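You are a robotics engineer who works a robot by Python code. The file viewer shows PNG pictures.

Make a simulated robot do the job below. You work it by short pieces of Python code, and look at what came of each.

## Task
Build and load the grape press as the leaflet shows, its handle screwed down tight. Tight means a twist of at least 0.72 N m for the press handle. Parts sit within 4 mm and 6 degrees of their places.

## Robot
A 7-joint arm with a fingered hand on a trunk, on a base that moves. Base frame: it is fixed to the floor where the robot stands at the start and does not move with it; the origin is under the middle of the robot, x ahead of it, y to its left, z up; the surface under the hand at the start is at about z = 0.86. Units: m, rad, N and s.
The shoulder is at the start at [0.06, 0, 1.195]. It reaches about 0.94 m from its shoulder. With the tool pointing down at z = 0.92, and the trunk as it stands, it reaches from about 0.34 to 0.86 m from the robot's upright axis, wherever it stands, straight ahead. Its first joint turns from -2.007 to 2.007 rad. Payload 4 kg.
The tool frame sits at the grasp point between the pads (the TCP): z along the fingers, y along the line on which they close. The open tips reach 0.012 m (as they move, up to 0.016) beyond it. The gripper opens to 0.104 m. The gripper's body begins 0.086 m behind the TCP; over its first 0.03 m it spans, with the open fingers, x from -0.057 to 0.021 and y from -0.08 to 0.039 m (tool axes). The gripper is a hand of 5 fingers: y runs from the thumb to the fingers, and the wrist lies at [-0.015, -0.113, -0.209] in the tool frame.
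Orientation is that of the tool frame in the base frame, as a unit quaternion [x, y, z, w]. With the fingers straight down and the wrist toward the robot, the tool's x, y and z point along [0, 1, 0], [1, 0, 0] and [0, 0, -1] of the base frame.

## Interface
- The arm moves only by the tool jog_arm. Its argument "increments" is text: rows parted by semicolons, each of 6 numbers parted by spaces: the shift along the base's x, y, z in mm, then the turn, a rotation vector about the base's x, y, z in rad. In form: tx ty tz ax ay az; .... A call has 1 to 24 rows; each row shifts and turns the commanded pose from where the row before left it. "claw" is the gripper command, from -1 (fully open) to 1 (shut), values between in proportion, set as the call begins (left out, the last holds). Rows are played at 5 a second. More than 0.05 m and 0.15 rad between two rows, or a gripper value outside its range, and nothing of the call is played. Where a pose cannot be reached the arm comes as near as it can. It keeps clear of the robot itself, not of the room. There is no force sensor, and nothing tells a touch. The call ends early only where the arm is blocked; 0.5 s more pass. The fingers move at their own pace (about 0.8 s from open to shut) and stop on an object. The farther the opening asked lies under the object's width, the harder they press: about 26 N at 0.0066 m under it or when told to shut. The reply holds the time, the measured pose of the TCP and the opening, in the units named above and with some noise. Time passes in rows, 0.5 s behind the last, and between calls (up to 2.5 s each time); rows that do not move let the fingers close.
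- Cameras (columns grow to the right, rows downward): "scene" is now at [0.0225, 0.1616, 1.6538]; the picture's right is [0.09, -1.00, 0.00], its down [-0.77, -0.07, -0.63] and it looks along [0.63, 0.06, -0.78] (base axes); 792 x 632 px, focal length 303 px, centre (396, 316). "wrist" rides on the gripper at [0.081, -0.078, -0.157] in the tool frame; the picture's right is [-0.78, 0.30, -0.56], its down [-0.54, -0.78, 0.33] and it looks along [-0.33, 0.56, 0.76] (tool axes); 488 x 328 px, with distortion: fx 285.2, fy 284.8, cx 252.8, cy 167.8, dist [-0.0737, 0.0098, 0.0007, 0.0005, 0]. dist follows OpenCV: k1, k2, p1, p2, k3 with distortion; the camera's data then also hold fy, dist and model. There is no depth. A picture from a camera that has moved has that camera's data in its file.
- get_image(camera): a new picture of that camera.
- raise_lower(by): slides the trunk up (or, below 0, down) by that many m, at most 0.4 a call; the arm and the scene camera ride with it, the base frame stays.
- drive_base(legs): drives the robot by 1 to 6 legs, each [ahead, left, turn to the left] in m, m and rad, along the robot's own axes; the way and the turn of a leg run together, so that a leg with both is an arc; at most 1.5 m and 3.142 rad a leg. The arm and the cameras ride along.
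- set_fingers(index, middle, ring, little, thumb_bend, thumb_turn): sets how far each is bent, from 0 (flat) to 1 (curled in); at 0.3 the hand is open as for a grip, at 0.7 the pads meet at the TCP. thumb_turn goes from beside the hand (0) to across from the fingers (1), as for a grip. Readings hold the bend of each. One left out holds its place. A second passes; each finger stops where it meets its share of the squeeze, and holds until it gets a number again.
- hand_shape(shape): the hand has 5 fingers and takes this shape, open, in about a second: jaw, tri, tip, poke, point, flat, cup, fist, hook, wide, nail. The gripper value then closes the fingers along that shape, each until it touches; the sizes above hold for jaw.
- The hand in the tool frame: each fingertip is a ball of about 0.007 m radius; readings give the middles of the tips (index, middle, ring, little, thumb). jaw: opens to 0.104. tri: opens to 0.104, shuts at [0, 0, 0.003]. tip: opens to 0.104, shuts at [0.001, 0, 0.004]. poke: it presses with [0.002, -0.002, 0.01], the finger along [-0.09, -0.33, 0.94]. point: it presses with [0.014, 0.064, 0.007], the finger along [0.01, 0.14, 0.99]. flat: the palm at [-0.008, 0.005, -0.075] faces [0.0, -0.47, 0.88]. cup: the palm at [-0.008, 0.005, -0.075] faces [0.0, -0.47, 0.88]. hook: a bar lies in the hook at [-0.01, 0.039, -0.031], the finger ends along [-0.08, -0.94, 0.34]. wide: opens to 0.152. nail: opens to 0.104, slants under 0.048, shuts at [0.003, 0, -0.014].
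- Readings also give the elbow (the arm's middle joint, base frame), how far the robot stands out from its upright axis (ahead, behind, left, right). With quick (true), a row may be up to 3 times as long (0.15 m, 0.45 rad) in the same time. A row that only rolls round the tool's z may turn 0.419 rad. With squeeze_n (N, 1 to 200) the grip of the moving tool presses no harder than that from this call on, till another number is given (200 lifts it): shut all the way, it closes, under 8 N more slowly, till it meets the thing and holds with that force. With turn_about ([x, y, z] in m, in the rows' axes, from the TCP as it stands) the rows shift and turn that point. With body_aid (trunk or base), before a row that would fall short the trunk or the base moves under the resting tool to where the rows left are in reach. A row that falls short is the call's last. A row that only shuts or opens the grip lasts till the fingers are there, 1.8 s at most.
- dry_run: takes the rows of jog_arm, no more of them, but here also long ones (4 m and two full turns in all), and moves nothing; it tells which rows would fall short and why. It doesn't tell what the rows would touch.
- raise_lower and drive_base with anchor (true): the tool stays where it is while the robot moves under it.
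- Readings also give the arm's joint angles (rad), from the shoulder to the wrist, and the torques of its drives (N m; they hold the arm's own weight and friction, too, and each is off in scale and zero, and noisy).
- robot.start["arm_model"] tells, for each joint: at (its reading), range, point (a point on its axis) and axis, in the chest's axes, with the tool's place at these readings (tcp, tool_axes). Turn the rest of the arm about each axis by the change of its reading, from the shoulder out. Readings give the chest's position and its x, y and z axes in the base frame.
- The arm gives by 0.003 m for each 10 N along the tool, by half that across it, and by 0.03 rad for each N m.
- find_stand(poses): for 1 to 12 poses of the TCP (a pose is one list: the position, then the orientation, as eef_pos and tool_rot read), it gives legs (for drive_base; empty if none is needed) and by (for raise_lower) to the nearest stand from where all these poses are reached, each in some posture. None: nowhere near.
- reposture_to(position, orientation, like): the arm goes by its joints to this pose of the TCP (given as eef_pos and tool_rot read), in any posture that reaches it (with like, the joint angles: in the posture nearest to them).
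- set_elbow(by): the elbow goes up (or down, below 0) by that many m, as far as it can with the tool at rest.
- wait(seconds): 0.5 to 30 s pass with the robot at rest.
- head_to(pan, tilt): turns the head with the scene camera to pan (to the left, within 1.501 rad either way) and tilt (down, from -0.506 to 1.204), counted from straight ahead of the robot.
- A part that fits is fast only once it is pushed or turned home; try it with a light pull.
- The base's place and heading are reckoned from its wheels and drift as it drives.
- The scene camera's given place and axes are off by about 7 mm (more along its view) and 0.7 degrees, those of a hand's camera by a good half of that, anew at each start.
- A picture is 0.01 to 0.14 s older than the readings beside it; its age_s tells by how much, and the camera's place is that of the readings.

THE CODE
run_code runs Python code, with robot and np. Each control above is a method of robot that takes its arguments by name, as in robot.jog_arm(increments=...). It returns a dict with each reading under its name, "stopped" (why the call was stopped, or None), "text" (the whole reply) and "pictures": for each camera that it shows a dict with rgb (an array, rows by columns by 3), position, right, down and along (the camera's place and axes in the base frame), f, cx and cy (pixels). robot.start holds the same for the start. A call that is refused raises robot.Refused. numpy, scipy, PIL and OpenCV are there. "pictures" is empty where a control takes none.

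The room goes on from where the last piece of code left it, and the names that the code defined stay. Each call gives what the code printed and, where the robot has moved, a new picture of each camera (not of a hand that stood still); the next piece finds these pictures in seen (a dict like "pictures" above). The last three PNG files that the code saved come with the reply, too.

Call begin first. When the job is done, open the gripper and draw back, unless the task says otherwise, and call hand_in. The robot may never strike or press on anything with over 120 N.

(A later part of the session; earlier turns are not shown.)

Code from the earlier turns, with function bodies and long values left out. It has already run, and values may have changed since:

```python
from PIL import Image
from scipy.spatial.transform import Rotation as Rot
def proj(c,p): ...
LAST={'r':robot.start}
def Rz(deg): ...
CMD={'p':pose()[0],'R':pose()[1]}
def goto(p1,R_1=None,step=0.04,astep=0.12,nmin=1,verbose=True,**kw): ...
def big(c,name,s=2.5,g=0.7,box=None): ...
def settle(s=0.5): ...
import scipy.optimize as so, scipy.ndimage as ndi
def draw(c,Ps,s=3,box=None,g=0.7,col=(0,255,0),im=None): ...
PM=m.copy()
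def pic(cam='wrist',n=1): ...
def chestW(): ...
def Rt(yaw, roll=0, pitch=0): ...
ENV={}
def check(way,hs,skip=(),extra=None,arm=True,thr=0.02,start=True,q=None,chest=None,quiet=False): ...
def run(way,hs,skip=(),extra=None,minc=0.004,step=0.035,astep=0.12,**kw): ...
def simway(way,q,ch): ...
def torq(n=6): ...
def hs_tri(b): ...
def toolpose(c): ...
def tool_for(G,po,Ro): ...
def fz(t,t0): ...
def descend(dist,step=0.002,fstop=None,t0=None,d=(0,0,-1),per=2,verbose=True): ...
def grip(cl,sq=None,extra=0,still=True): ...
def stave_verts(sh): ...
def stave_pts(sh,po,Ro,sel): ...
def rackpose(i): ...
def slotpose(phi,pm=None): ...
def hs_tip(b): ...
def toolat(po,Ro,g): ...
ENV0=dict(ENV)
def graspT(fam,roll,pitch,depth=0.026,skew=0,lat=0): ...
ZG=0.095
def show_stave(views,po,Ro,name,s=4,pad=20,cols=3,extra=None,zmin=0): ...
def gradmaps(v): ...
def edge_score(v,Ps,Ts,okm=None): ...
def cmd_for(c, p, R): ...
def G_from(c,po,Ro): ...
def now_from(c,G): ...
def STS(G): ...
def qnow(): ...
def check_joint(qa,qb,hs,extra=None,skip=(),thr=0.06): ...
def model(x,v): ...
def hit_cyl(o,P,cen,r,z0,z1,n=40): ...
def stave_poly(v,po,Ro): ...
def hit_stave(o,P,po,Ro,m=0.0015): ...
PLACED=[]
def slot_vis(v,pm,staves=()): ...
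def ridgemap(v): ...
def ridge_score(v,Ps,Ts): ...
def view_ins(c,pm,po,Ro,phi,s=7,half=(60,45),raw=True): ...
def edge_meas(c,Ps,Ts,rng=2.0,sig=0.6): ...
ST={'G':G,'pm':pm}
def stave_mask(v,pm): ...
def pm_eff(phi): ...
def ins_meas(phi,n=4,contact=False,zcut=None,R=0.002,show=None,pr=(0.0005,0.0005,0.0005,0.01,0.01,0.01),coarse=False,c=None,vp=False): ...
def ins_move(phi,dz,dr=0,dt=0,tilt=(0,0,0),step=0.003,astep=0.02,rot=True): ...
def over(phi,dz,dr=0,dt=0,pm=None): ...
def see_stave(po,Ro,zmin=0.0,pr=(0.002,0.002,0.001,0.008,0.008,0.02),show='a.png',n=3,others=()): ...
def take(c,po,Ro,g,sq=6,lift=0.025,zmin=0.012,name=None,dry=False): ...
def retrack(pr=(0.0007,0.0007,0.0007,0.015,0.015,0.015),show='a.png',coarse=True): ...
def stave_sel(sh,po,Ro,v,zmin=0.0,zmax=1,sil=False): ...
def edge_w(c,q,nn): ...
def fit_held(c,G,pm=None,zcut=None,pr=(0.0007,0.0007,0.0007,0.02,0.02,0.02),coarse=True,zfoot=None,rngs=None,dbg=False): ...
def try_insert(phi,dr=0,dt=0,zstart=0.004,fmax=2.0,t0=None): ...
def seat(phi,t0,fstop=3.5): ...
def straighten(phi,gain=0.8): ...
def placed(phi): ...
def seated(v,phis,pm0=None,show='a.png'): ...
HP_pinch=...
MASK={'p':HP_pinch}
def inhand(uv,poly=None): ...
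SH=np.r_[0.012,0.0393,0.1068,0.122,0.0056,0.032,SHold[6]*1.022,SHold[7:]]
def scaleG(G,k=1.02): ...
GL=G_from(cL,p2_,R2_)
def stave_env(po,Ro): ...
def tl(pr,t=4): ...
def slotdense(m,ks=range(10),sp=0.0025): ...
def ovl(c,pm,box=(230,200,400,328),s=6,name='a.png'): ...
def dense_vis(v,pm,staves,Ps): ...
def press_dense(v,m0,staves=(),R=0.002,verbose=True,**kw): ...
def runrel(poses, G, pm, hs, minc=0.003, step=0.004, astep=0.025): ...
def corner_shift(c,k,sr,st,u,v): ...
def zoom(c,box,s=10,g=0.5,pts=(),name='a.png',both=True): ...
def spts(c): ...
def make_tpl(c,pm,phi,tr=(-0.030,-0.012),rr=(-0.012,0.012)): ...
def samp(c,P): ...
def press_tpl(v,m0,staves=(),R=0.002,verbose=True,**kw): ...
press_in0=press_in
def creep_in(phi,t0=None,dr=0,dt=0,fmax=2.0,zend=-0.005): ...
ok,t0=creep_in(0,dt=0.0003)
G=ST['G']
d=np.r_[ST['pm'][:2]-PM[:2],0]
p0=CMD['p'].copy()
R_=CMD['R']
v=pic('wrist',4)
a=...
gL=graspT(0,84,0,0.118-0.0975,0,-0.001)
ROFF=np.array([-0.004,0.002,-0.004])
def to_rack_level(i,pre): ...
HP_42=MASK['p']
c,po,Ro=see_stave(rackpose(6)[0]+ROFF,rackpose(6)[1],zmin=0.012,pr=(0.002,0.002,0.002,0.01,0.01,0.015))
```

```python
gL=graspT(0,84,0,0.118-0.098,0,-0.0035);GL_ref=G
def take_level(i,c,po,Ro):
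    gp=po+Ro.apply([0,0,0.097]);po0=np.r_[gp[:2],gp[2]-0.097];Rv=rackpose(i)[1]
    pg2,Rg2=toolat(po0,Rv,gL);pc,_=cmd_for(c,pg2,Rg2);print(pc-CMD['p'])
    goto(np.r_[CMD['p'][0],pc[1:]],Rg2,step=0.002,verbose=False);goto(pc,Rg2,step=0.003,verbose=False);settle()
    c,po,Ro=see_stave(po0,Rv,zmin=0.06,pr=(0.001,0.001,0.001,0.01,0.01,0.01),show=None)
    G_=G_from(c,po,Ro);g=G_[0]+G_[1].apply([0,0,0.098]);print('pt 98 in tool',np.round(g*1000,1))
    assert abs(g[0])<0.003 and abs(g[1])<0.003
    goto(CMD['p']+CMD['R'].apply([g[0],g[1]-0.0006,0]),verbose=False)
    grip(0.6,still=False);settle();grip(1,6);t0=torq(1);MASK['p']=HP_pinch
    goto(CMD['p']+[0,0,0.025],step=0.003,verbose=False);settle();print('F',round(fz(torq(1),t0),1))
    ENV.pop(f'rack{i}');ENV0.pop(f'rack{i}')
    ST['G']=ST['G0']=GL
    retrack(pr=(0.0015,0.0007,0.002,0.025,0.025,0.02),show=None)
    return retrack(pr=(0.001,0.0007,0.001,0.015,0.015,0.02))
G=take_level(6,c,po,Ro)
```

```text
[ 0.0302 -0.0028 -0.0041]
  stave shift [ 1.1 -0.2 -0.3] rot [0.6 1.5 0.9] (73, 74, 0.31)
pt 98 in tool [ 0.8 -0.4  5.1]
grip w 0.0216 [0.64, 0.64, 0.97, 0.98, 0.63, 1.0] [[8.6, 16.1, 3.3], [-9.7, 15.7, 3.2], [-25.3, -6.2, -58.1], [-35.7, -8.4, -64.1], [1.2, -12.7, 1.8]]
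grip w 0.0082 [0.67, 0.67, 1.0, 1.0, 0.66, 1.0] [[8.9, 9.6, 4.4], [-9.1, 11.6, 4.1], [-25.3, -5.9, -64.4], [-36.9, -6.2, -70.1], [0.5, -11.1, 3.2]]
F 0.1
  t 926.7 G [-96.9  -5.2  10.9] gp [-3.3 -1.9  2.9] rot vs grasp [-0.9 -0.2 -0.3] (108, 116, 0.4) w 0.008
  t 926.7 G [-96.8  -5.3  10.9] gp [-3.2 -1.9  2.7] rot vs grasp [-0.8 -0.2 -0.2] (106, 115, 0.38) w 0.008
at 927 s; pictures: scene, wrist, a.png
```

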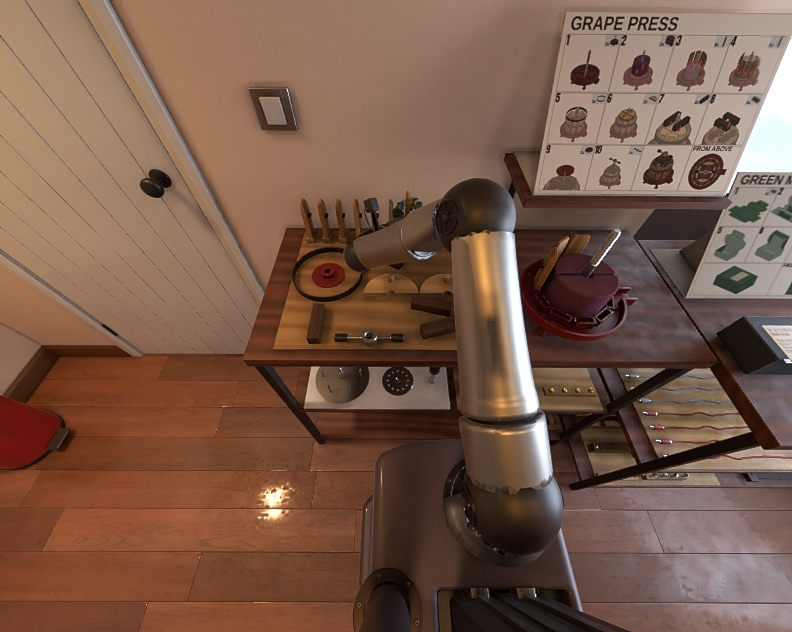

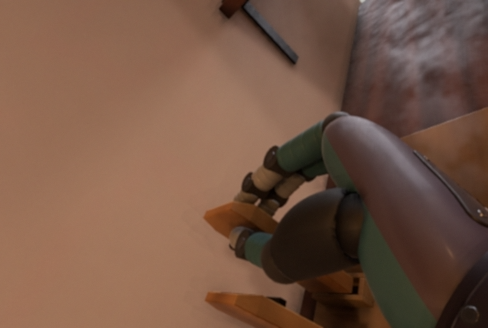

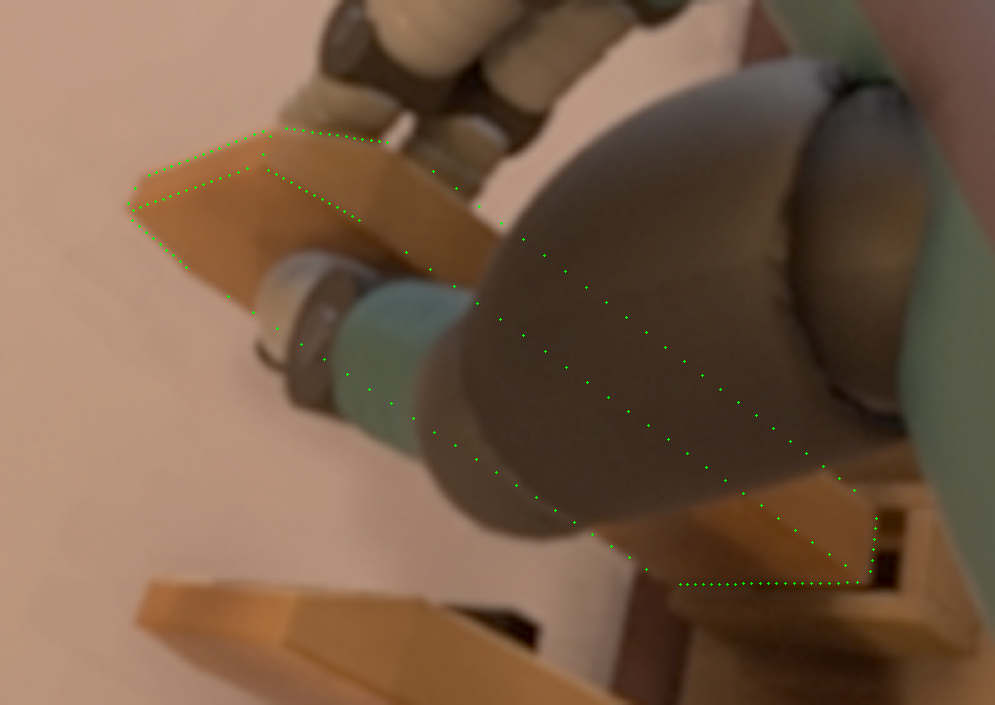

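```python
def carry_level(G,phi,pm):
    run([(CMD['p']+[-0.005,0,0.02],CMD['R'])],hs_tri(0.66),step=0.005)
    way=[(CMD['p']+[-0.085,0,0.02],CMD['R']),tool_for(G,np.array([0.59,-0.03,1.08]),Rz(-75)),tool_for(G,np.array([0.535,-0.20,1.14]),Rz(-62)),tool_for(G,np.array([0.53,-0.35,1.14]),Rz(min(-55,phi))),tool_for(G,*tl(over(min(-55,phi-6),0.08,0.012,0,pm),3))]
    run(way,hs_tri(0.66),extra=STS(G),step=0.016,astep=0.07);settle()
    return retrack(show=None)
pm=PM.copy();pm[:2]+=[-0.0075,-0.0035]
G=carry_level(G,-36,pm)
runrel(lambda m:[tl(over(-52,0.02,0.008,0,m),3),tl(over(-42,0.010,0.003,0,m),3),tl(over(-36,0.008,0.0,0,m),3)],G,pm,hs_tri(0.66),step=0.005)
G=retrack(show=None,coarse=False);c=ST['c'];ST['pm']=pm
zoom(c,(310,255,390,328),pts=[(slotdense(pm,(9,8))[0],(0,255,0)),(spts(c),(0,255,255))])
```

```text
clearance: {'rack5': (16, 'thumb', 0)} ik err 0.0000 margin 0.62 minq6 -1.39 q [-0.17  0.93  0.41  1.46  1.07 -1.37  0.66]
 cmd [0.7424 0.11   1.0156] err mm [0.2 0.9 0. ] deg [-0.1  0.2  0.1] w 0.008 q [-0.14  0.93  0.46  1.46  1.04 -1.39  0.64]
clearance: {'parts': (13, 'held', 0)} ik err 0.0000 margin 0.25 minq6 -1.42 q [ 0.87  0.58 -0.2   1.74 -1.06 -1.19  2.29]
 cmd [ 0.5335 -0.363   1.1139] err mm [1.4 1.7 2.6] deg [-0.1  0.   0.1] w 0.0053 q [ 0.91  0.57 -0.14  1.74 -1.08 -1.16  2.28]
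  t 941.8 G [-96.   -5.4  11.8] gp [-2.5 -1.6  3. ] rot vs grasp [-0.4  0.1 -1.6] (109, 115, 0.35) w 0.0053
clearance: {'mash': (4, 'held', 1), 'pan': (7, 'held', 1), 'st0': (9, 'held', 1)} 
 cmd [ 0.5456 -0.3384  1.0381] err mm [ 0.1 -1.3  2.6] deg [ 0.2 -0.1  0.1] w 0.0072 q [ 0.94  0.86 -0.13  1.49 -1.31 -1.44  2.31]
  t 948.7 G [-96.   -6.8  12. ] gp [-2.6 -1.7  2.9] rot vs grasp [-0.2  0.8 -0.7] (85, 114, 0.49) w 0.0057
at 949 s; pictures: scene, wrist, a.png
```

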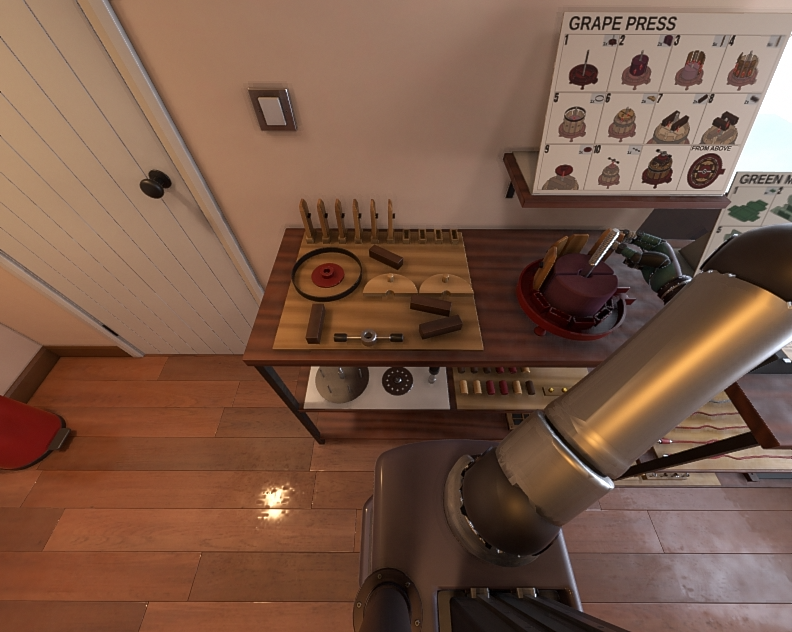

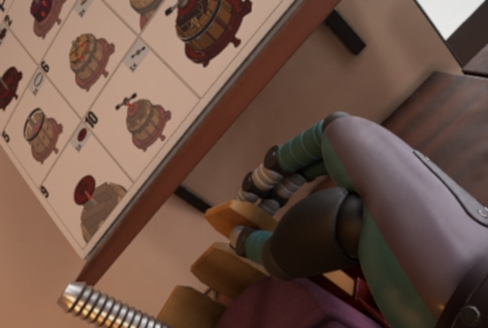

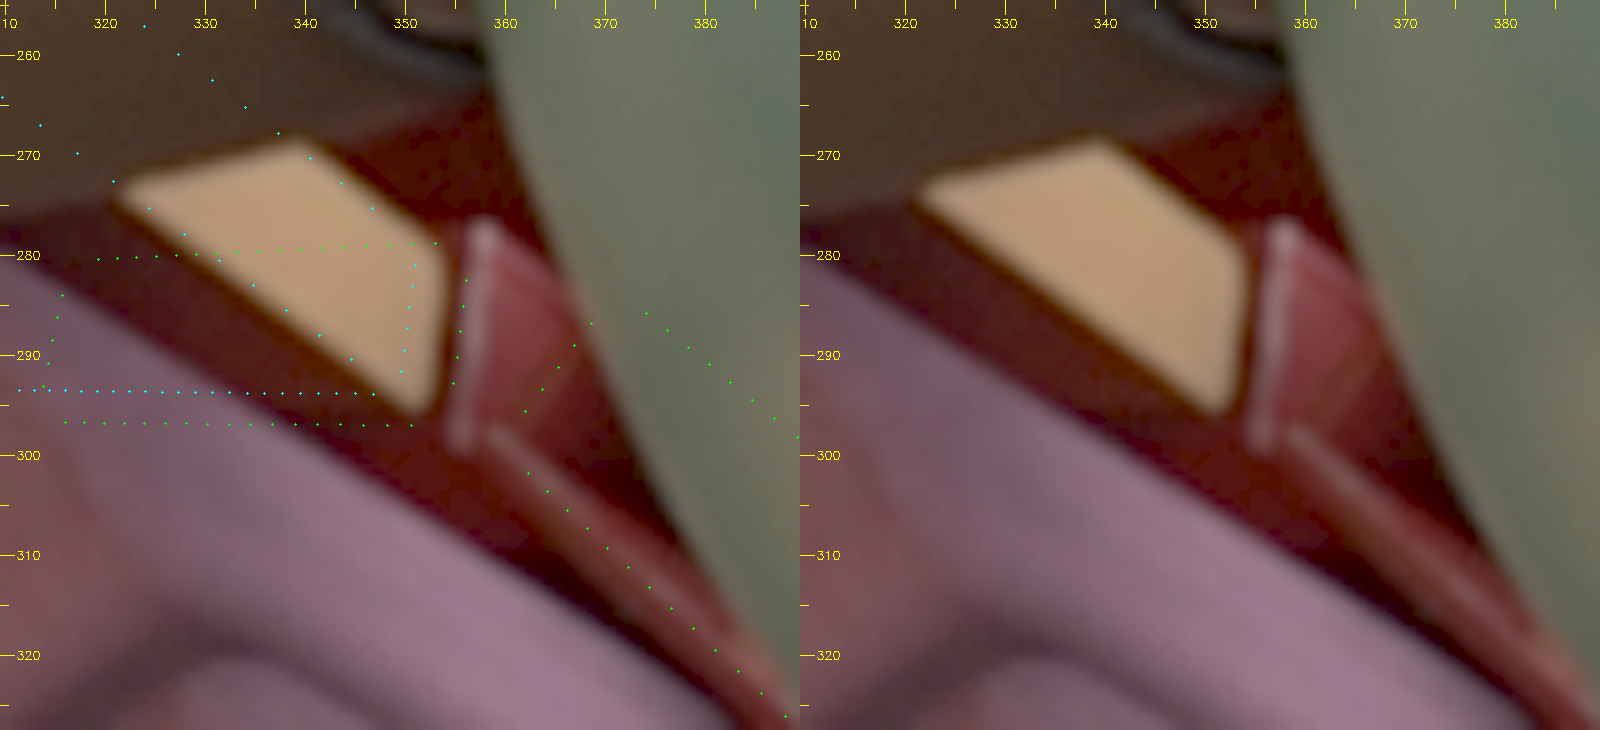

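```python
po,Ro,inf=fit_held(c,G,pm,pr=(0.0007,0.0005,0.0007,0.02,0.02,0.015),coarse=False,rngs=(4,3,2,1.25));G=G_from(c,po,Ro);ST.update(G=G,po=po,Ro=Ro);print(inf,G[0])
pm[:2]+=slotpose(-36)[1].apply([-0.0001,-0.0002,0])[:2]
make_tpl(c,pm,-36);press_in=press_tpl
e,er=ins_meas(-36)
ins_move(-36,0.004,tilt=(3,0,0),step=0.001,astep=0.01);settle();e,er=ins_meas(-36)
def zl(phi):
    c=ST['c'];k=int(round(phi/36))%10;zoom(c,(310,255,390,328),pts=[(slotdense(ST['pm'],(k,(k-1)%10))[0],(0,255,0)),(spts(c),(0,255,255))])
zl(-36)
```

```text
(87, 97, 0.46) [-0.0962 -0.0086  0.0092]
tpl pts 1498
  t 948.7 foot r,t,z [-3.6 -4.7  7.8] rot [2.4 1.6 0.8] (89, 99, 0.44) G [-96.   -8.5   9. ] gp [-2.5 -2.3  1.7] press [-7.7 -3.6  0. ]
  t 951.0 foot r,t,z [ 1.7 -1.   3.4] rot [ 1.8 -0.7  0.9] (92, 100, 0.44) G [-96.2  -7.9   7.1] gp [-2.5 -2.5  1.2] press [-7.7 -3.8  0. ]
at 951 s; pictures: scene, wrist, a.png
```

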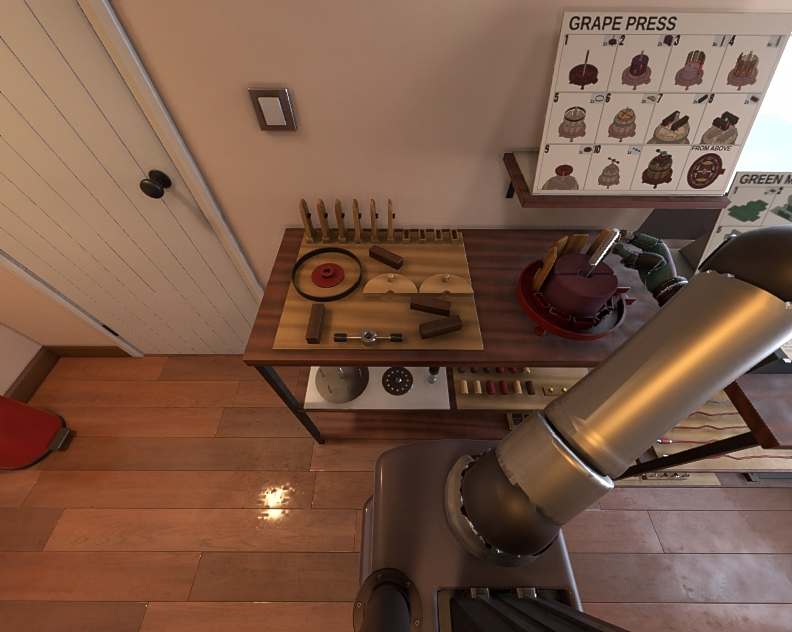

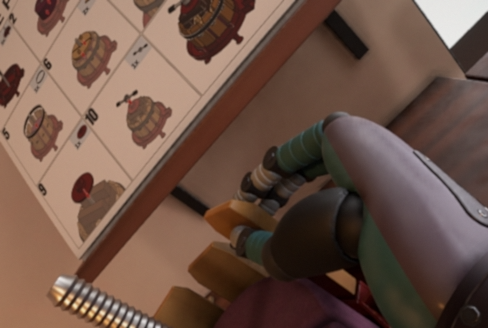

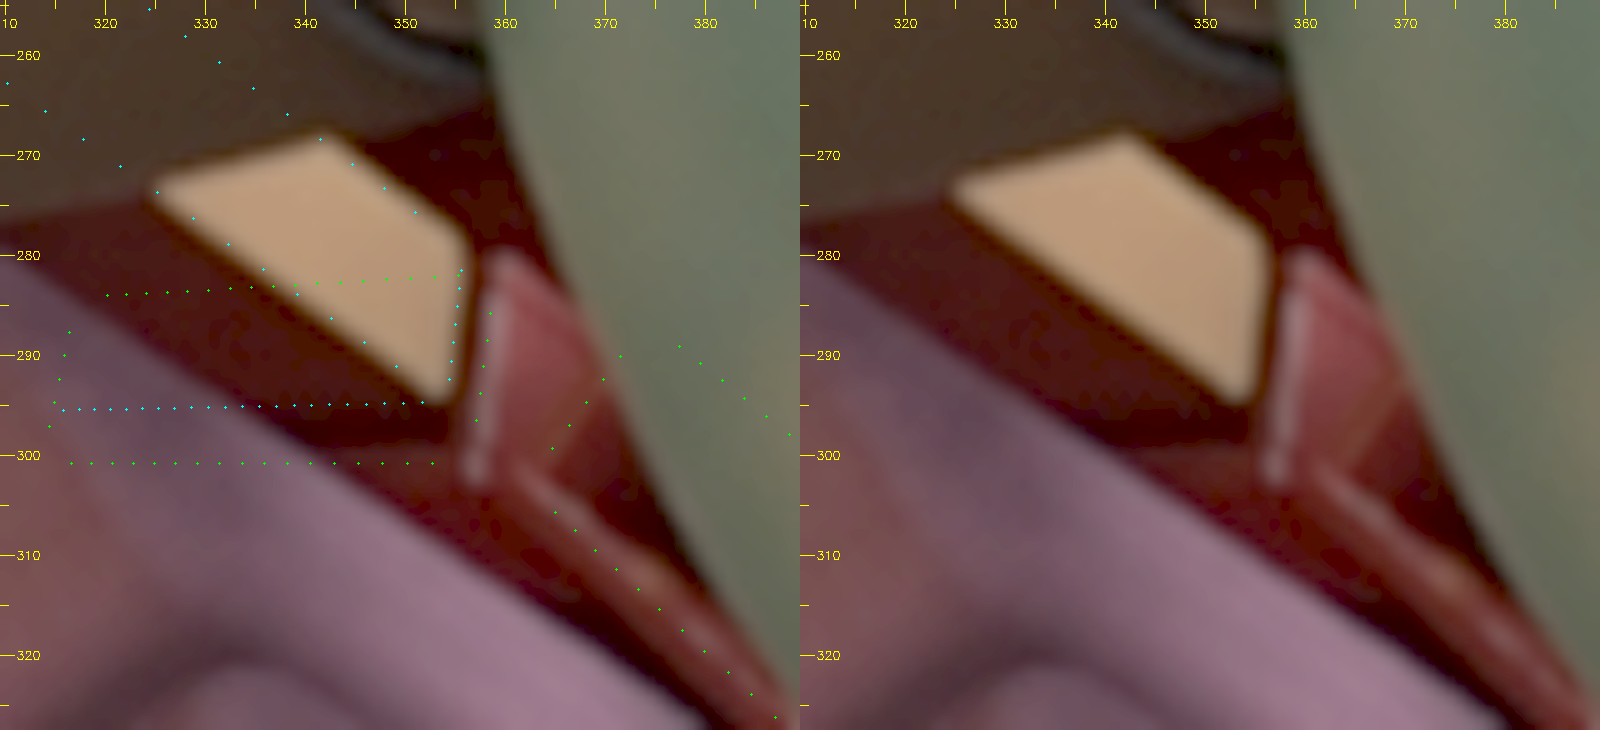

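```python
ins_move(-36,0.0038,0,0.0003,tilt=(3,0,0),step=0.001,astep=0.01);t0=torq(3);e,er=ins_meas(-36)
ok,t0=creep_in(-36,t0,dt=0.0003);zl(-36)
```

```text
t 953.6 foot r,t,z [-1.8 -1.5  4.2] rot [2.5 0.7 0.7] (88, 98, 0.44) G [-95.8  -9.5   5.4] gp [-2.2 -3.   0.7] press [-7.5 -3.3  0. ]
  F 0.1  t 954.8 foot r,t,z [-0.6  0.2  3.1] rot [2.4 0.7 1. ] (89, 101, 0.44) G [-95.7  -9.8   5.2] gp [-2.  -3.2  0.6] press [-7.1 -3.3  0. ]
  F 0.1  t 956.1 foot r,t,z [0.2 0.9 1.6] rot [2.9 0.4 1.3] (92, 101, 0.42) G [-96.   -9.1   5.7] gp [-2.3 -3.2  0.5] press [-7.5 -2.7  0. ]
  F -0.1  t 957.2 foot r,t,z [ 0.1  1.1 -0.4] rot [3.  0.6 1.5] (92, 102, 0.44) G [-96.   -9.5   6. ] gp [-2.4 -3.3  0.5] press [-8.6 -3.1  0. ]
  F 0.0  t 958.4 foot r,t,z [-0.7  0.  -0.5] rot [2.7 0.8 1.4] (84, 88, 0.45) G [-96.  -10.    5.4] gp [-2.4 -3.4  0.2] press [-6.8 -2.7  0. ]
  F 0.1  t 959.5 foot r,t,z [-1.1 -0.9 -1.6] rot [2.4 1.1 1.1] (81, 86, 0.42) G [-96.  -10.5   4.5] gp [-2.4 -3.5  0. ] press [-7.  -3.9  0. ]
  F -0.2  t 960.8 foot r,t,z [-0.4  0.3 -4.8] rot [2.1 1.  0.6] (82, 86, 0.43) G [-96.1 -10.8   3.9] gp [-2.5 -3.8 -0.1] press [-8.6 -4.2  0. ]
  F -0.0  t 962.0 foot r,t,z [-1.3 -1.3 -4.7] rot [2.  0.9 0.3] (81, 85, 0.44) G [-96.1 -10.6   3.4] gp [-2.4 -3.9 -0.4] press [-7.4 -3.5  0. ]
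  F 0.0  t 963.1 foot r,t,z [-1.3 -1.2 -6. ] rot [1.9 1.  0.3] (77, 83, 0.4) G [-96.1 -10.8   3.2] gp [-2.4 -4.  -0.6] press [-7.8 -3.8  0. ]
at 963 s; pictures: scene, wrist, a.png
```

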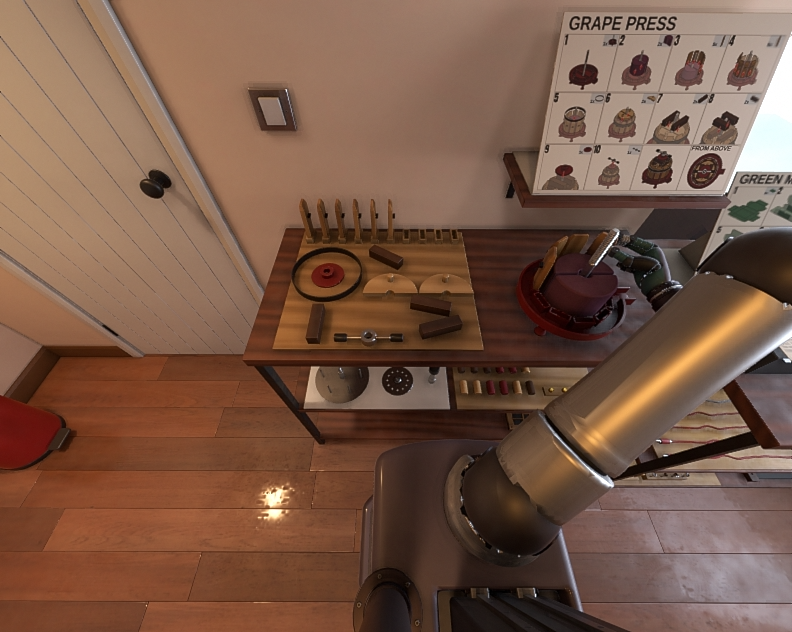

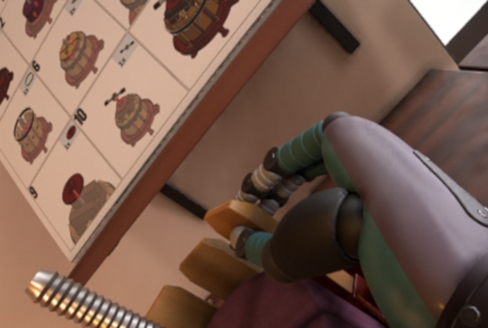

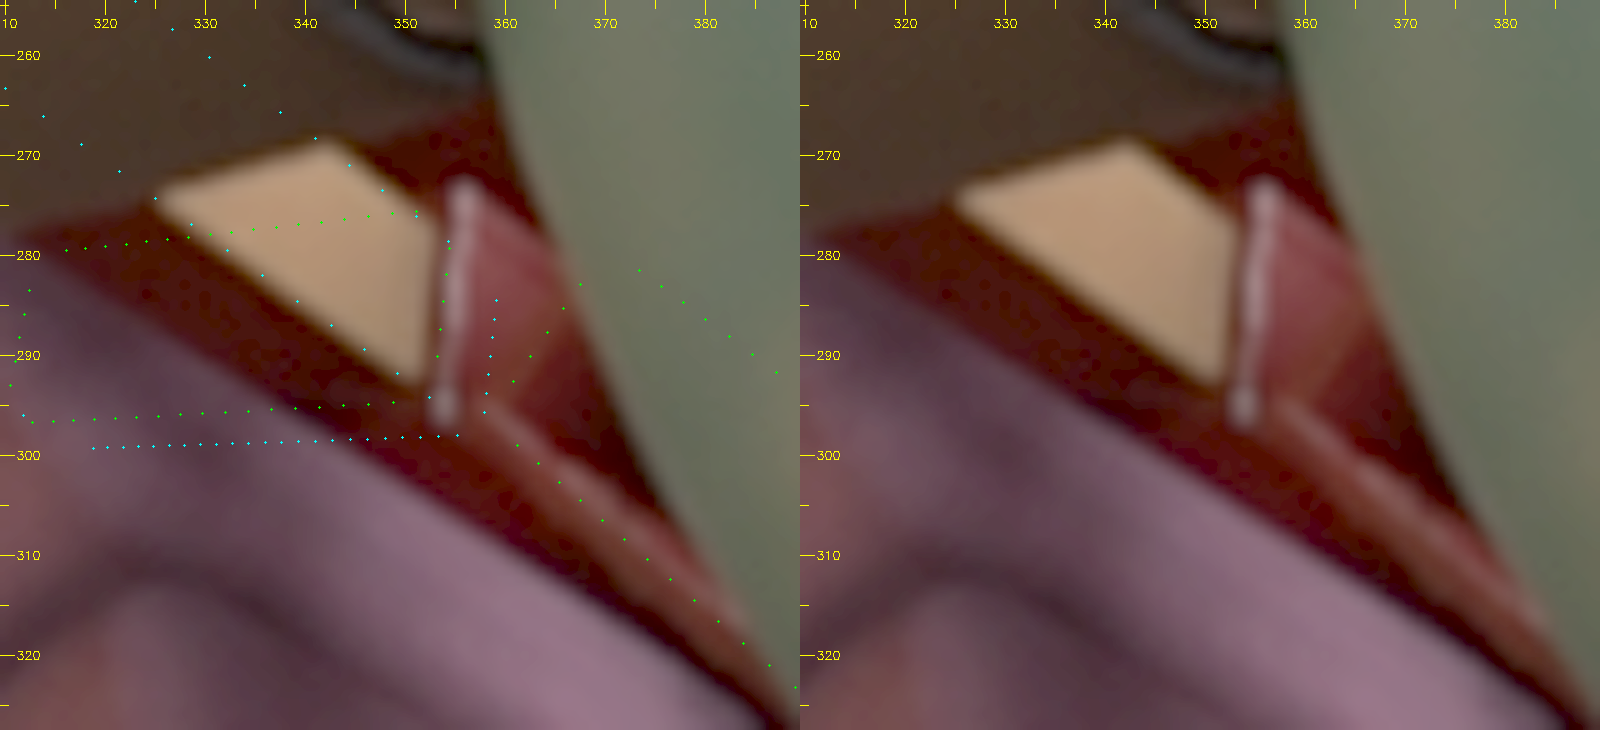

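```python
straighten(-36,0.8)
out=descend(0.022,0.0015,fstop=3.5,t0=t0,per=1)
print('foot by kinematics',now_from(pic('wrist',1),ST['G'])[0])
press_in=press_in0
grip(0.55);placed(-36)
Rs=slotpose(-36)[1]
goto(CMD['p']+Rs.apply([0.001,-0.035,0.008]),step=0.003);settle();v=pic('wrist',3);big(v,'b.png',4,0.6,(60,170,330,328))
pg,Rg=to_rack_level(5,[(np.array([0.52,-0.385,1.06]),Rt(-55,86))])
MASK['p']=HP_42
c,po,Ro=see_stave(rackpose(5)[0]+ROFF,rackpose(5)[1],zmin=0.012,pr=(0.002,0.002,0.002,0.01,0.01,0.015))
```

```text
descent (mm,F,dz): [(1.5, 0.0, np.float64(1.0)), (3.0, -0.2, np.float64(2.0)), (4.5, -0.3, np.float64(1.7)), (6.0, -0.1, np.float64(1.4)), (7.5, -0.2, np.float64(2.5)), (9.0, -0.1, np.float64(2.6)), (10.5, -0.0, np.float64(3.4)), (12.0, -0.4, np.float64(2.5)), (13.5, 0.9, np.float64(2.5)), (15.0, 3.6, np.float64(2.9))]
foot by kinematics [ 0.5489 -0.3301  0.9174]
grip w 0.0217 [0.6, 0.61, 0.95, 0.97, 0.62, 1.0] [[7.6, 19.7, 4.7], [-7.9, 18.4, 4.4], [-25.3, -7.3, -55.8], [-36.0, -8.5, -61.9], [0.4, -20.0, 3.0]]
 cmd [ 0.5302 -0.3622  1.0181] err mm [1.3 0.4 1.9] deg [ 0.  -0.1  0.1] w 0.0217 q [ 0.98  0.92 -0.13  1.46 -1.29 -1.47  2.25]
[3] amp 1.3 mg 0.26 q6min -0.85 e 0.000 q [ 0.26  0.12  0.43  2.17  0.87 -0.85  0.84]
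[4] amp 1.5 mg 0.45 q6min -1.56 e 0.000 q [-0.24  0.83  0.51  1.64  1.15 -1.56  0.7 ]
[5] amp 1.6 mg 0.45 q6min -1.56 e 0.000 q [-0.26  0.97  0.47  1.54  1.09 -1.54  0.75]
clearance: {'mash': (15, 'thumb', 0)} ik err 0.0000 margin 0.55 minq6 -1.46 q [ 1.03  0.7  -0.06  1.67 -1.19 -1.2   2.25]
 cmd [ 0.52  -0.385  1.06 ] err mm [ 1.2 -1.   3.8] deg [-0.2 -0.1  0. ] w 0.0217 q [ 0.95  0.71 -0.17  1.66 -1.15 -1.24  2.28]
clearance: {} ik err 0.0000 margin 0.26 minq6 -1.50 q [-0.41  0.93  0.24  1.54  1.22 -1.42  0.8 ]
 cmd [0.6868 0.1598 0.9814] err mm [ 1.9 -0.1  1.9] deg [-0.1  0.2  0.1] w 0.0283 q [-0.25  0.96  0.47  1.55  1.09 -1.54  0.74]
clearance: {'parts': (16, 'palm', 0), 'rack5': (16, 'index', 0)} ik err 0.0000 margin 0.48 minq6 -1.53 q [-0.31  1.    0.36  1.45  1.13 -1.45  0.74]
 cmd [0.7148 0.1598 0.9744] err mm [1.9 1.  2.9] deg [-0.1  0.2  0.1] w 0.0283 q [-0.25  1.02  0.46  1.45  1.07 -1.5   0.7 ]
  stave shift [ 1.9  1.2 -0.2] rot [0.7 1.4 0.6] (63, 66, 0.39)
at 987 s; pictures: scene, wrist, b.png, a.png
```

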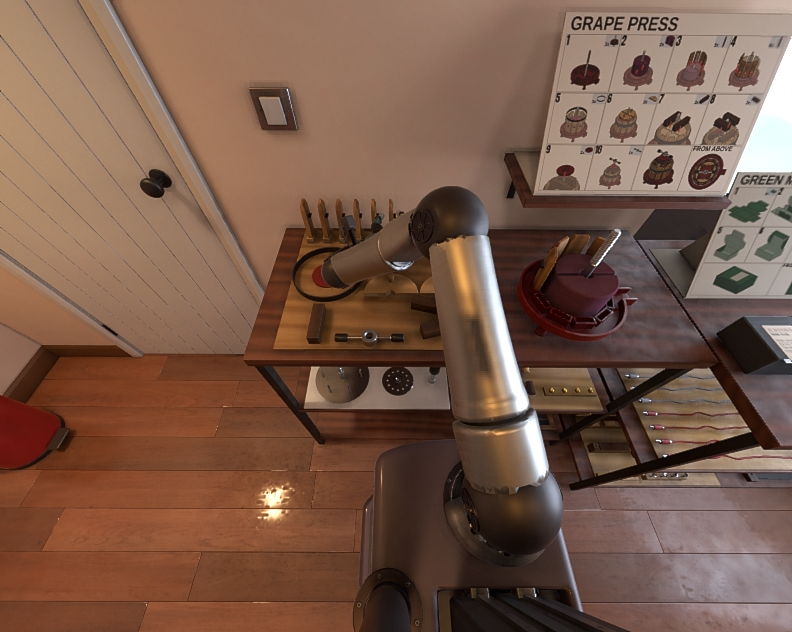

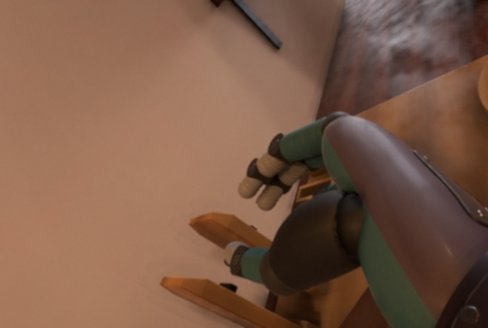

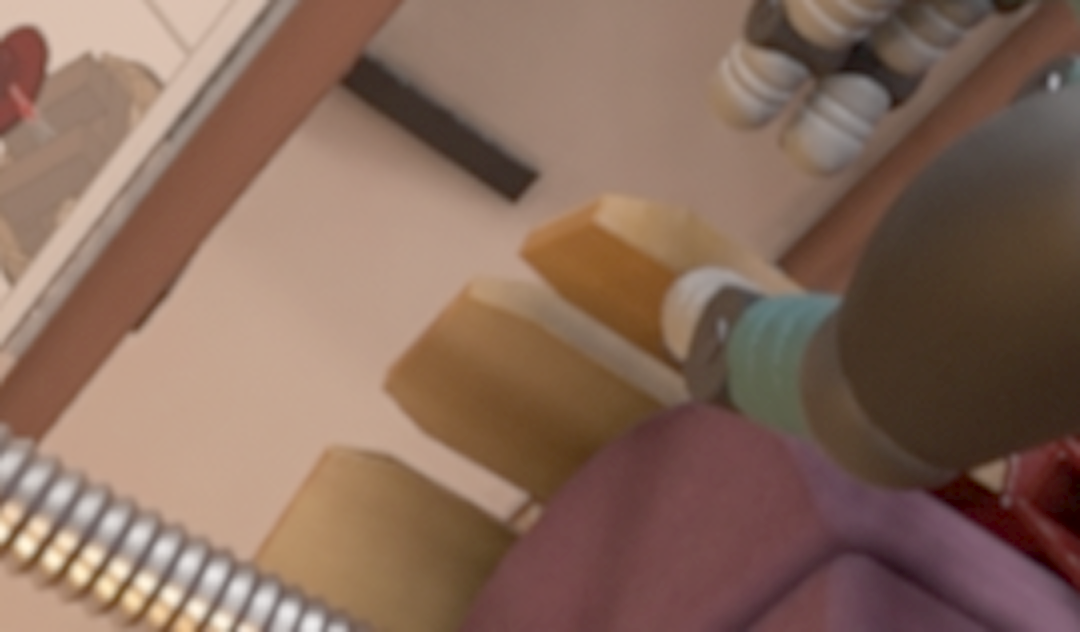

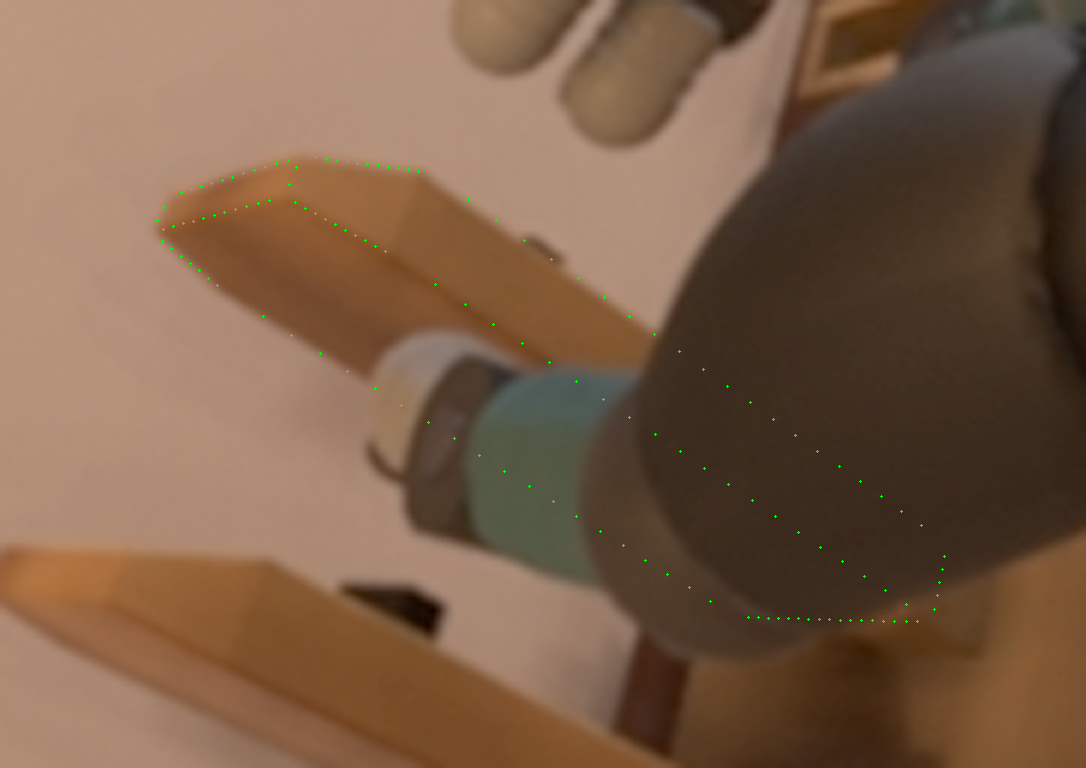

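```python
def fit_held(c,G,pm=None,zcut=None,pr=(0.0007,0.0007,0.0007,0.02,0.02,0.02),coarse=True,zfoot=None,rngs=None,dbg=False):
    po,Ro=now_from(c,G)
    sel=stave_sel(SH,po,Ro,c);Ps=stave_pts(SH,po,Ro,sel)[0];ok=~inhand(proj(c,Ps))
    if pm is not None:
        ok&=~hit_cyl(c['position'],Ps,pm[:2],0.0705,0.9,0.9945)&~hit_cyl(c['position'],Ps,pm[:2],0.010,0.9,1.115)
        for ph in PLACED: ok&=~hit_stave(c['position'],Ps,*slotpose(ph,pm))
    if zcut is not None: ok&=Ps[:,2]>zcut
    sel=sel[ok];gp=po+Ro.apply([0,0,ZG]);pr=np.array(pr)
    pt,Rt_=toolpose(c);ty=Rt_.apply([0,1,0]);tips=c['tips'];gap=(tips[0,1]+tips[1,1])/2-tips[4,1];y0=((tips[0,1]+tips[1,1])/2+tips[4,1])/2*0.7-0.0012
    anch=gap<0.0255
    def T(x):
        R=Rot.from_rotvec(x[3:])*Ro;return gp+x[:3]-R.apply([0,0,ZG]),R
    def model(x,v): return stave_pts(SH,*T(x),sel)
    x=np.zeros(6)
    if coarse:
        loc=stave_pts(SH,np.zeros(3),Rot.identity(),sel);rg=np.random.default_rng(0)
        def f(x):
            p,R=T(x);M=R.as_matrix();return edge_score(c,loc[0]@M.T+p,loc[1]@M.T)-0.5*np.sum((x/pr)**2)
        X=rg.normal(size=(400,6))*pr;X[0]=0;F=np.array([f(x) for x in X])
        for sc in(0.4,0.15):
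            top=X[np.argsort(-F)[:6]];X=np.vstack([top,np.repeat(top,25,0)+rg.normal(size=(150,6))*pr*sc]);F=np.array([f(x) for x in X])
        x=X[F.argmax()]
    for rng in (rngs or ((2.75,2.25,1.75,1.25) if coarse else (3,2,1.25))):
        Ps,Ts=model(x,c);q,nn,ok,w=edge_meas(c,Ps,Ts,rng);w=np.clip(edge_w(c,q,nn)/25,0,1)[ok]
        def res(y):
            e=((proj(c,model(y,c)[0])-q)*nn).sum(1)[ok]/0.5
            ex=[((gp+y[:3]-pt)@ty-y0)/0.0003] if anch else []
            return np.r_[w*e/np.sqrt(np.sqrt(1+e*e/4)),y/pr,ex]
        s=so.least_squares(res,x,x_scale=0.001);x=s.x
    e=((proj(c,model(x,c)[0])-q)*nn).sum(1)[ok]
    if dbg:
        for ab in sorted(set(map(tuple,sel[ok][:,:2].astype(int).tolist()))):
            m=(sel[ok][:,0]==ab[0])&(sel[ok][:,1]==ab[1]);print('   edge',ab,m.sum(),'res',np.round(e[m].mean(),2),'w',np.round(w[m].mean(),2),'n',np.round(nn[ok][m][0],1))
    po,Ro=T(x);return po,Ro,(int(ok.sum()),len(ok),round(float(np.sqrt((w*w*e*e).sum()/(w*w).sum())),2))
G=take_level(5,c,po,Ro)
pm=PM.copy();pm[:2]+=[-0.008,-0.001]
G=carry_level(G,-72,pm)
runrel(lambda m:[tl(over(-76,0.02,0.006,0,m),3),tl(over(-72,0.009,0.001,0,m),3)],G,pm,hs_tri(0.66),step=0.005)
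G=retrack(show=None,coarse=False);c=ST['c'];ST['pm']=pm
zl(-72)
```

```text
[ 0.0309 -0.002  -0.0056]
  stave shift [-0.4  0.3 -0.7] rot [0.6 1.1 0.7] (74, 74, 0.39)
pt 98 in tool [ 1.  -0.   6.9]
grip w 0.021 [0.62, 0.62, 0.95, 0.97, 0.62, 1.0] [[8.5, 17.2, 3.8], [-8.3, 17.1, 4.4], [-25.3, -7.3, -55.8], [-36.0, -8.5, -61.9], [0.0, -17.8, 3.0]]
grip w 0.0059 [0.67, 0.68, 1.0, 1.0, 0.66, 1.0] [[8.9, 8.8, 5.2], [-9.2, 10.4, 3.3], [-25.1, -5.5, -64.8], [-37.1, -5.4, -71.1], [-1.0, -12.6, 3.0]]
F -0.6
  t 999.8 G [-97.7  -6.2  14.6] gp [-4.1 -3.1  5.6] rot vs grasp [-0.3 -0.4  0.7] (97, 116, 0.48) w 0.0065
  t 999.8 G [-97.7  -6.2  14.6] gp [-4.1 -3.1  5.7] rot vs grasp [-0.4 -0.3  0.8] (90, 114, 0.48) w 0.0065
clearance: {'rack4': (16, 'thumb', 0)} ik err 0.0000 margin 0.57 minq6 -1.43 q [-0.27  0.97  0.41  1.37  1.12 -1.42  0.62]
 cmd [0.7408 0.1584 1.0148] err mm [ 1.7 -0.6  2.3] deg [-0.1  0.2  0.1] w 0.0066 q [-0.23  0.97  0.46  1.37  1.09 -1.44  0.6 ]
clearance: {'parts': (11, 'held', 0)} ik err 0.0000 margin 0.24 minq6 -1.47 q [ 0.58  0.42 -0.45  2.03 -0.58 -1.01  2.05]
 cmd [ 0.4939 -0.374   1.115 ] err mm [ 1.2 -1.5  1. ] deg [ 0.1  0.3 -0. ] w 0.0066 q [ 0.73  0.39 -0.26  2.04 -0.58 -0.96  1.98]
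  t 1014.7 G [-97.   -2.7  13.2] gp [-3.3 -2.5  5.8] rot vs grasp [-1.3 -2.1  1. ] (78, 114, 0.43) w 0.0066
clearance: {'mash': (5, 'held', 0), 'pan': (8, 'held', 0), 'st-36': (10, 'held', 0)} 
 cmd [ 0.4985 -0.3622  1.0426] err mm [ 0.8 -0.9  2.8] deg [-0.1 -0.  -0.1] w 0.0047 q [ 0.78  0.6  -0.23  2.03 -0.63 -1.19  1.96]
  t 1019.4 G [-96.6  -2.4  13. ] gp [-2.8 -2.5  5.7] rot vs grasp [-1.4 -2.3 -1.2] (80, 110, 0.42) w 0.0046
at 1019 s; pictures: scene, wrist, a.png
```

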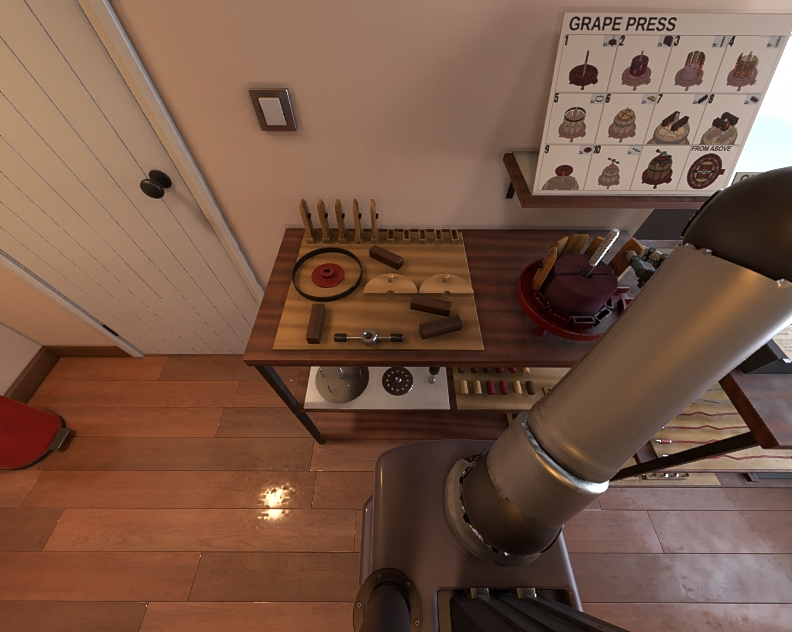

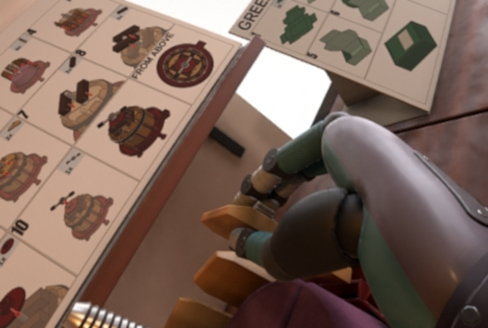

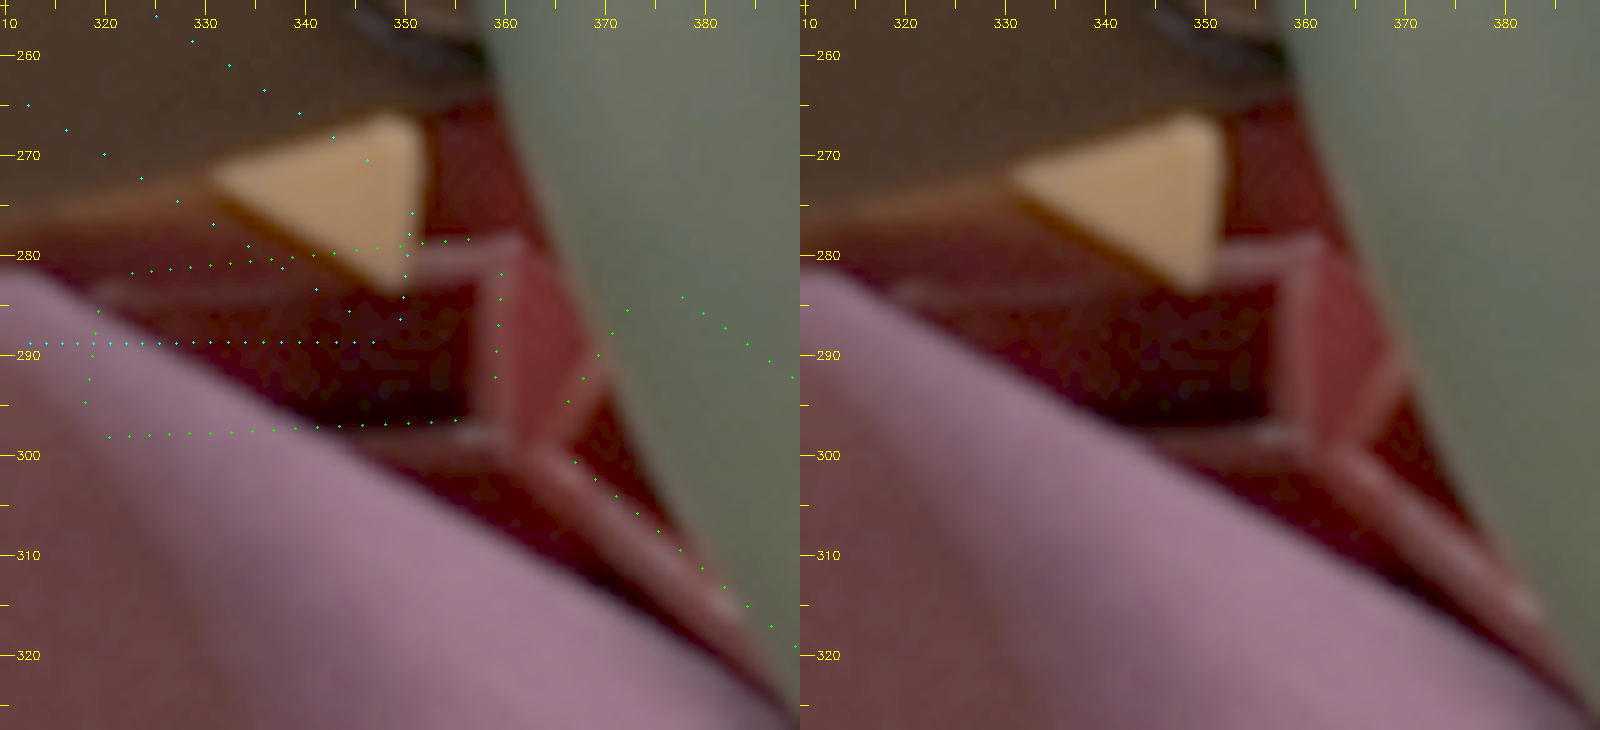

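```python
def seed_corners(c,G,obs,keep=(8,9,10,11)):
    po,Ro=now_from(c,G);V=stave_verts(SH)[0];ids=list(obs)+list(keep)
    UV=np.vstack([np.array([obs[i] for i in obs],float),proj(c,po+Ro.apply(V[list(keep)]))]);gp=po+Ro.apply([0,0,ZG])
    def T(x):
        R=Rot.from_rotvec(x[3:])*Ro;return gp+x[:3]-R.apply([0,0,ZG]),R
    def res(x):
        p,R=T(x);return np.r_[((proj(c,p+R.apply(V[ids]))-UV)/np.r_[[0.4]*len(obs),[1.5]*len(keep)][:,None]).ravel(),x/[0.001,0.001,0.001,0.05,0.05,0.03]]
    return G_from(c,*T(so.least_squares(res,np.zeros(6),x_scale=0.001).x))
G=seed_corners(c,G,{3:(350.2,283.7),0:(352.3,267.8)})
po,Ro,inf=fit_held(c,G,pm,coarse=False,pr=(0.001,0.001,0.001,0.02,0.02,0.03),dbg=True);G=G_from(c,po,Ro);ST.update(G=G,po=po,Ro=Ro)
print(inf,G[0],G[0]+G[1].apply([0,0,0.098]),np.degrees((GL[1].inv()*G[1]).as_rotvec()),c['tips'])
show_stave([c],po,Ro,'a.png',s=6)
```

```text
edge (0, 3) 6 res 0.01 w 1.0 n [-1.  -0.1]
   edge (0, 4) 4 res 0.35 w 0.95 n [ 0.5 -0.8]
   edge (2, 3) 10 res -0.37 w 0.27 n [0. 1.]
   edge (2, 6) 2 res 0.55 w 1.0 n [ 0.5 -0.9]
   edge (3, 7) 4 res -0.18 w 1.0 n [ 0.5 -0.9]
   edge (4, 8) 13 res -0.02 w 1.0 n [ 0.1 -1. ]
   edge (6, 10) 8 res -0.06 w 0.96 n [ 0.6 -0.8]
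   edge (7, 11) 13 res -0.04 w 1.0 n [ 0.4 -0.9]
   edge (8, 9) 11 res -0.52 w 0.98 n [-0.3 -0.9]
   edge (9, 10) 2 res 0.52 w 0.72 n [-0.9 -0.4]
   edge (10, 11) 14 res -0.34 w 0.97 n [0.3 0.9]
(87, 98, 0.39) [-0.0958  0.0012  0.0123] [ 0.0018 -0.0023  0.0046] [-1.3671 -4.2985 -1.5211] [[ 0.0088  0.009   0.0041]
 [-0.0093  0.0095  0.0042]
 [-0.0254 -0.0045 -0.0654]
 [-0.0371 -0.0054 -0.0711]
 [ 0.0001 -0.0121  0.0039]]
at 1019 s; pictures: a.png
```

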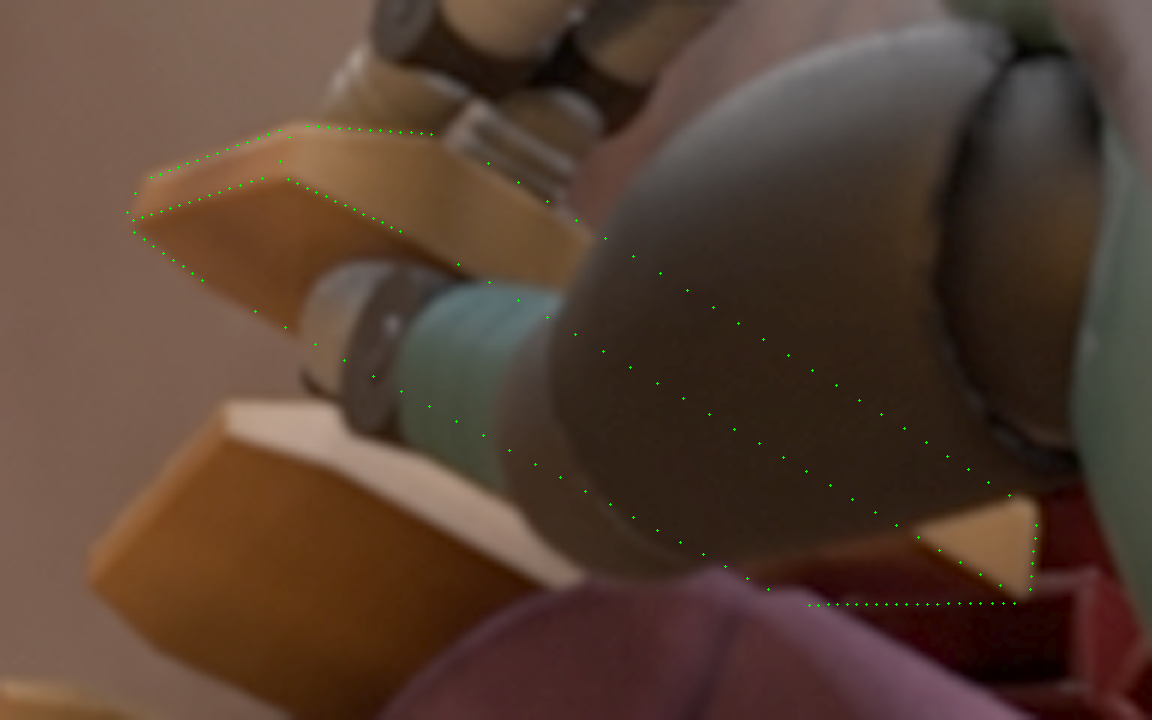

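```python
pm[:2]+=slotpose(-72)[1].apply([-0.0016,0.0003,0])[:2];ST['pm']=pm
make_tpl(c,pm,-72);press_in=press_tpl
e,er=ins_meas(-72)
check([tool_for(ST['G'],*tl(over(-72,0.004),3)),tool_for(ST['G'],*over(-72,-0.021))],hs_tri(0.66),start=False,arm=False)
ins_move(-72,0.007,tilt=(3,0,0),step=0.0015,astep=0.012);settle();e,er=ins_meas(-72)
ins_move(-72,0.004,0,0.0003,tilt=(3,0,0),step=0.001,astep=0.012);t0=torq(3);e,er=ins_meas(-72)
zl(-72)
```

```text
tpl pts 2236
  t 1019.4 foot r,t,z [ 6.4 -2.3 12.7] rot [ 3.1 -2.3 -2.4] (88, 100, 0.4) G [-95.8   1.   12.2] gp [-2.1 -2.2  4.9] press [-8.2  0.6  0. ]
clearance: {'mash': (10, 'thumb', 0)} 
  t 1021.3 foot r,t,z [1.9 1.8 5.7] rot [ 3.2 -0.1  0. ] (87, 94, 0.4) G [-95.6   1.1  12.2] gp [-2.  -2.2  4.7] press [-9.4  0.6  0. ]
  t 1023.7 foot r,t,z [-1.1 -1.1  5.3] rot [ 2.7  0.  -0. ] (82, 91, 0.41) G [-95.6   1.1  12.2] gp [-2.  -2.2  4.7] press [-8.3  0.8  0. ]
at 1024 s; pictures: scene, wrist, a.png
```

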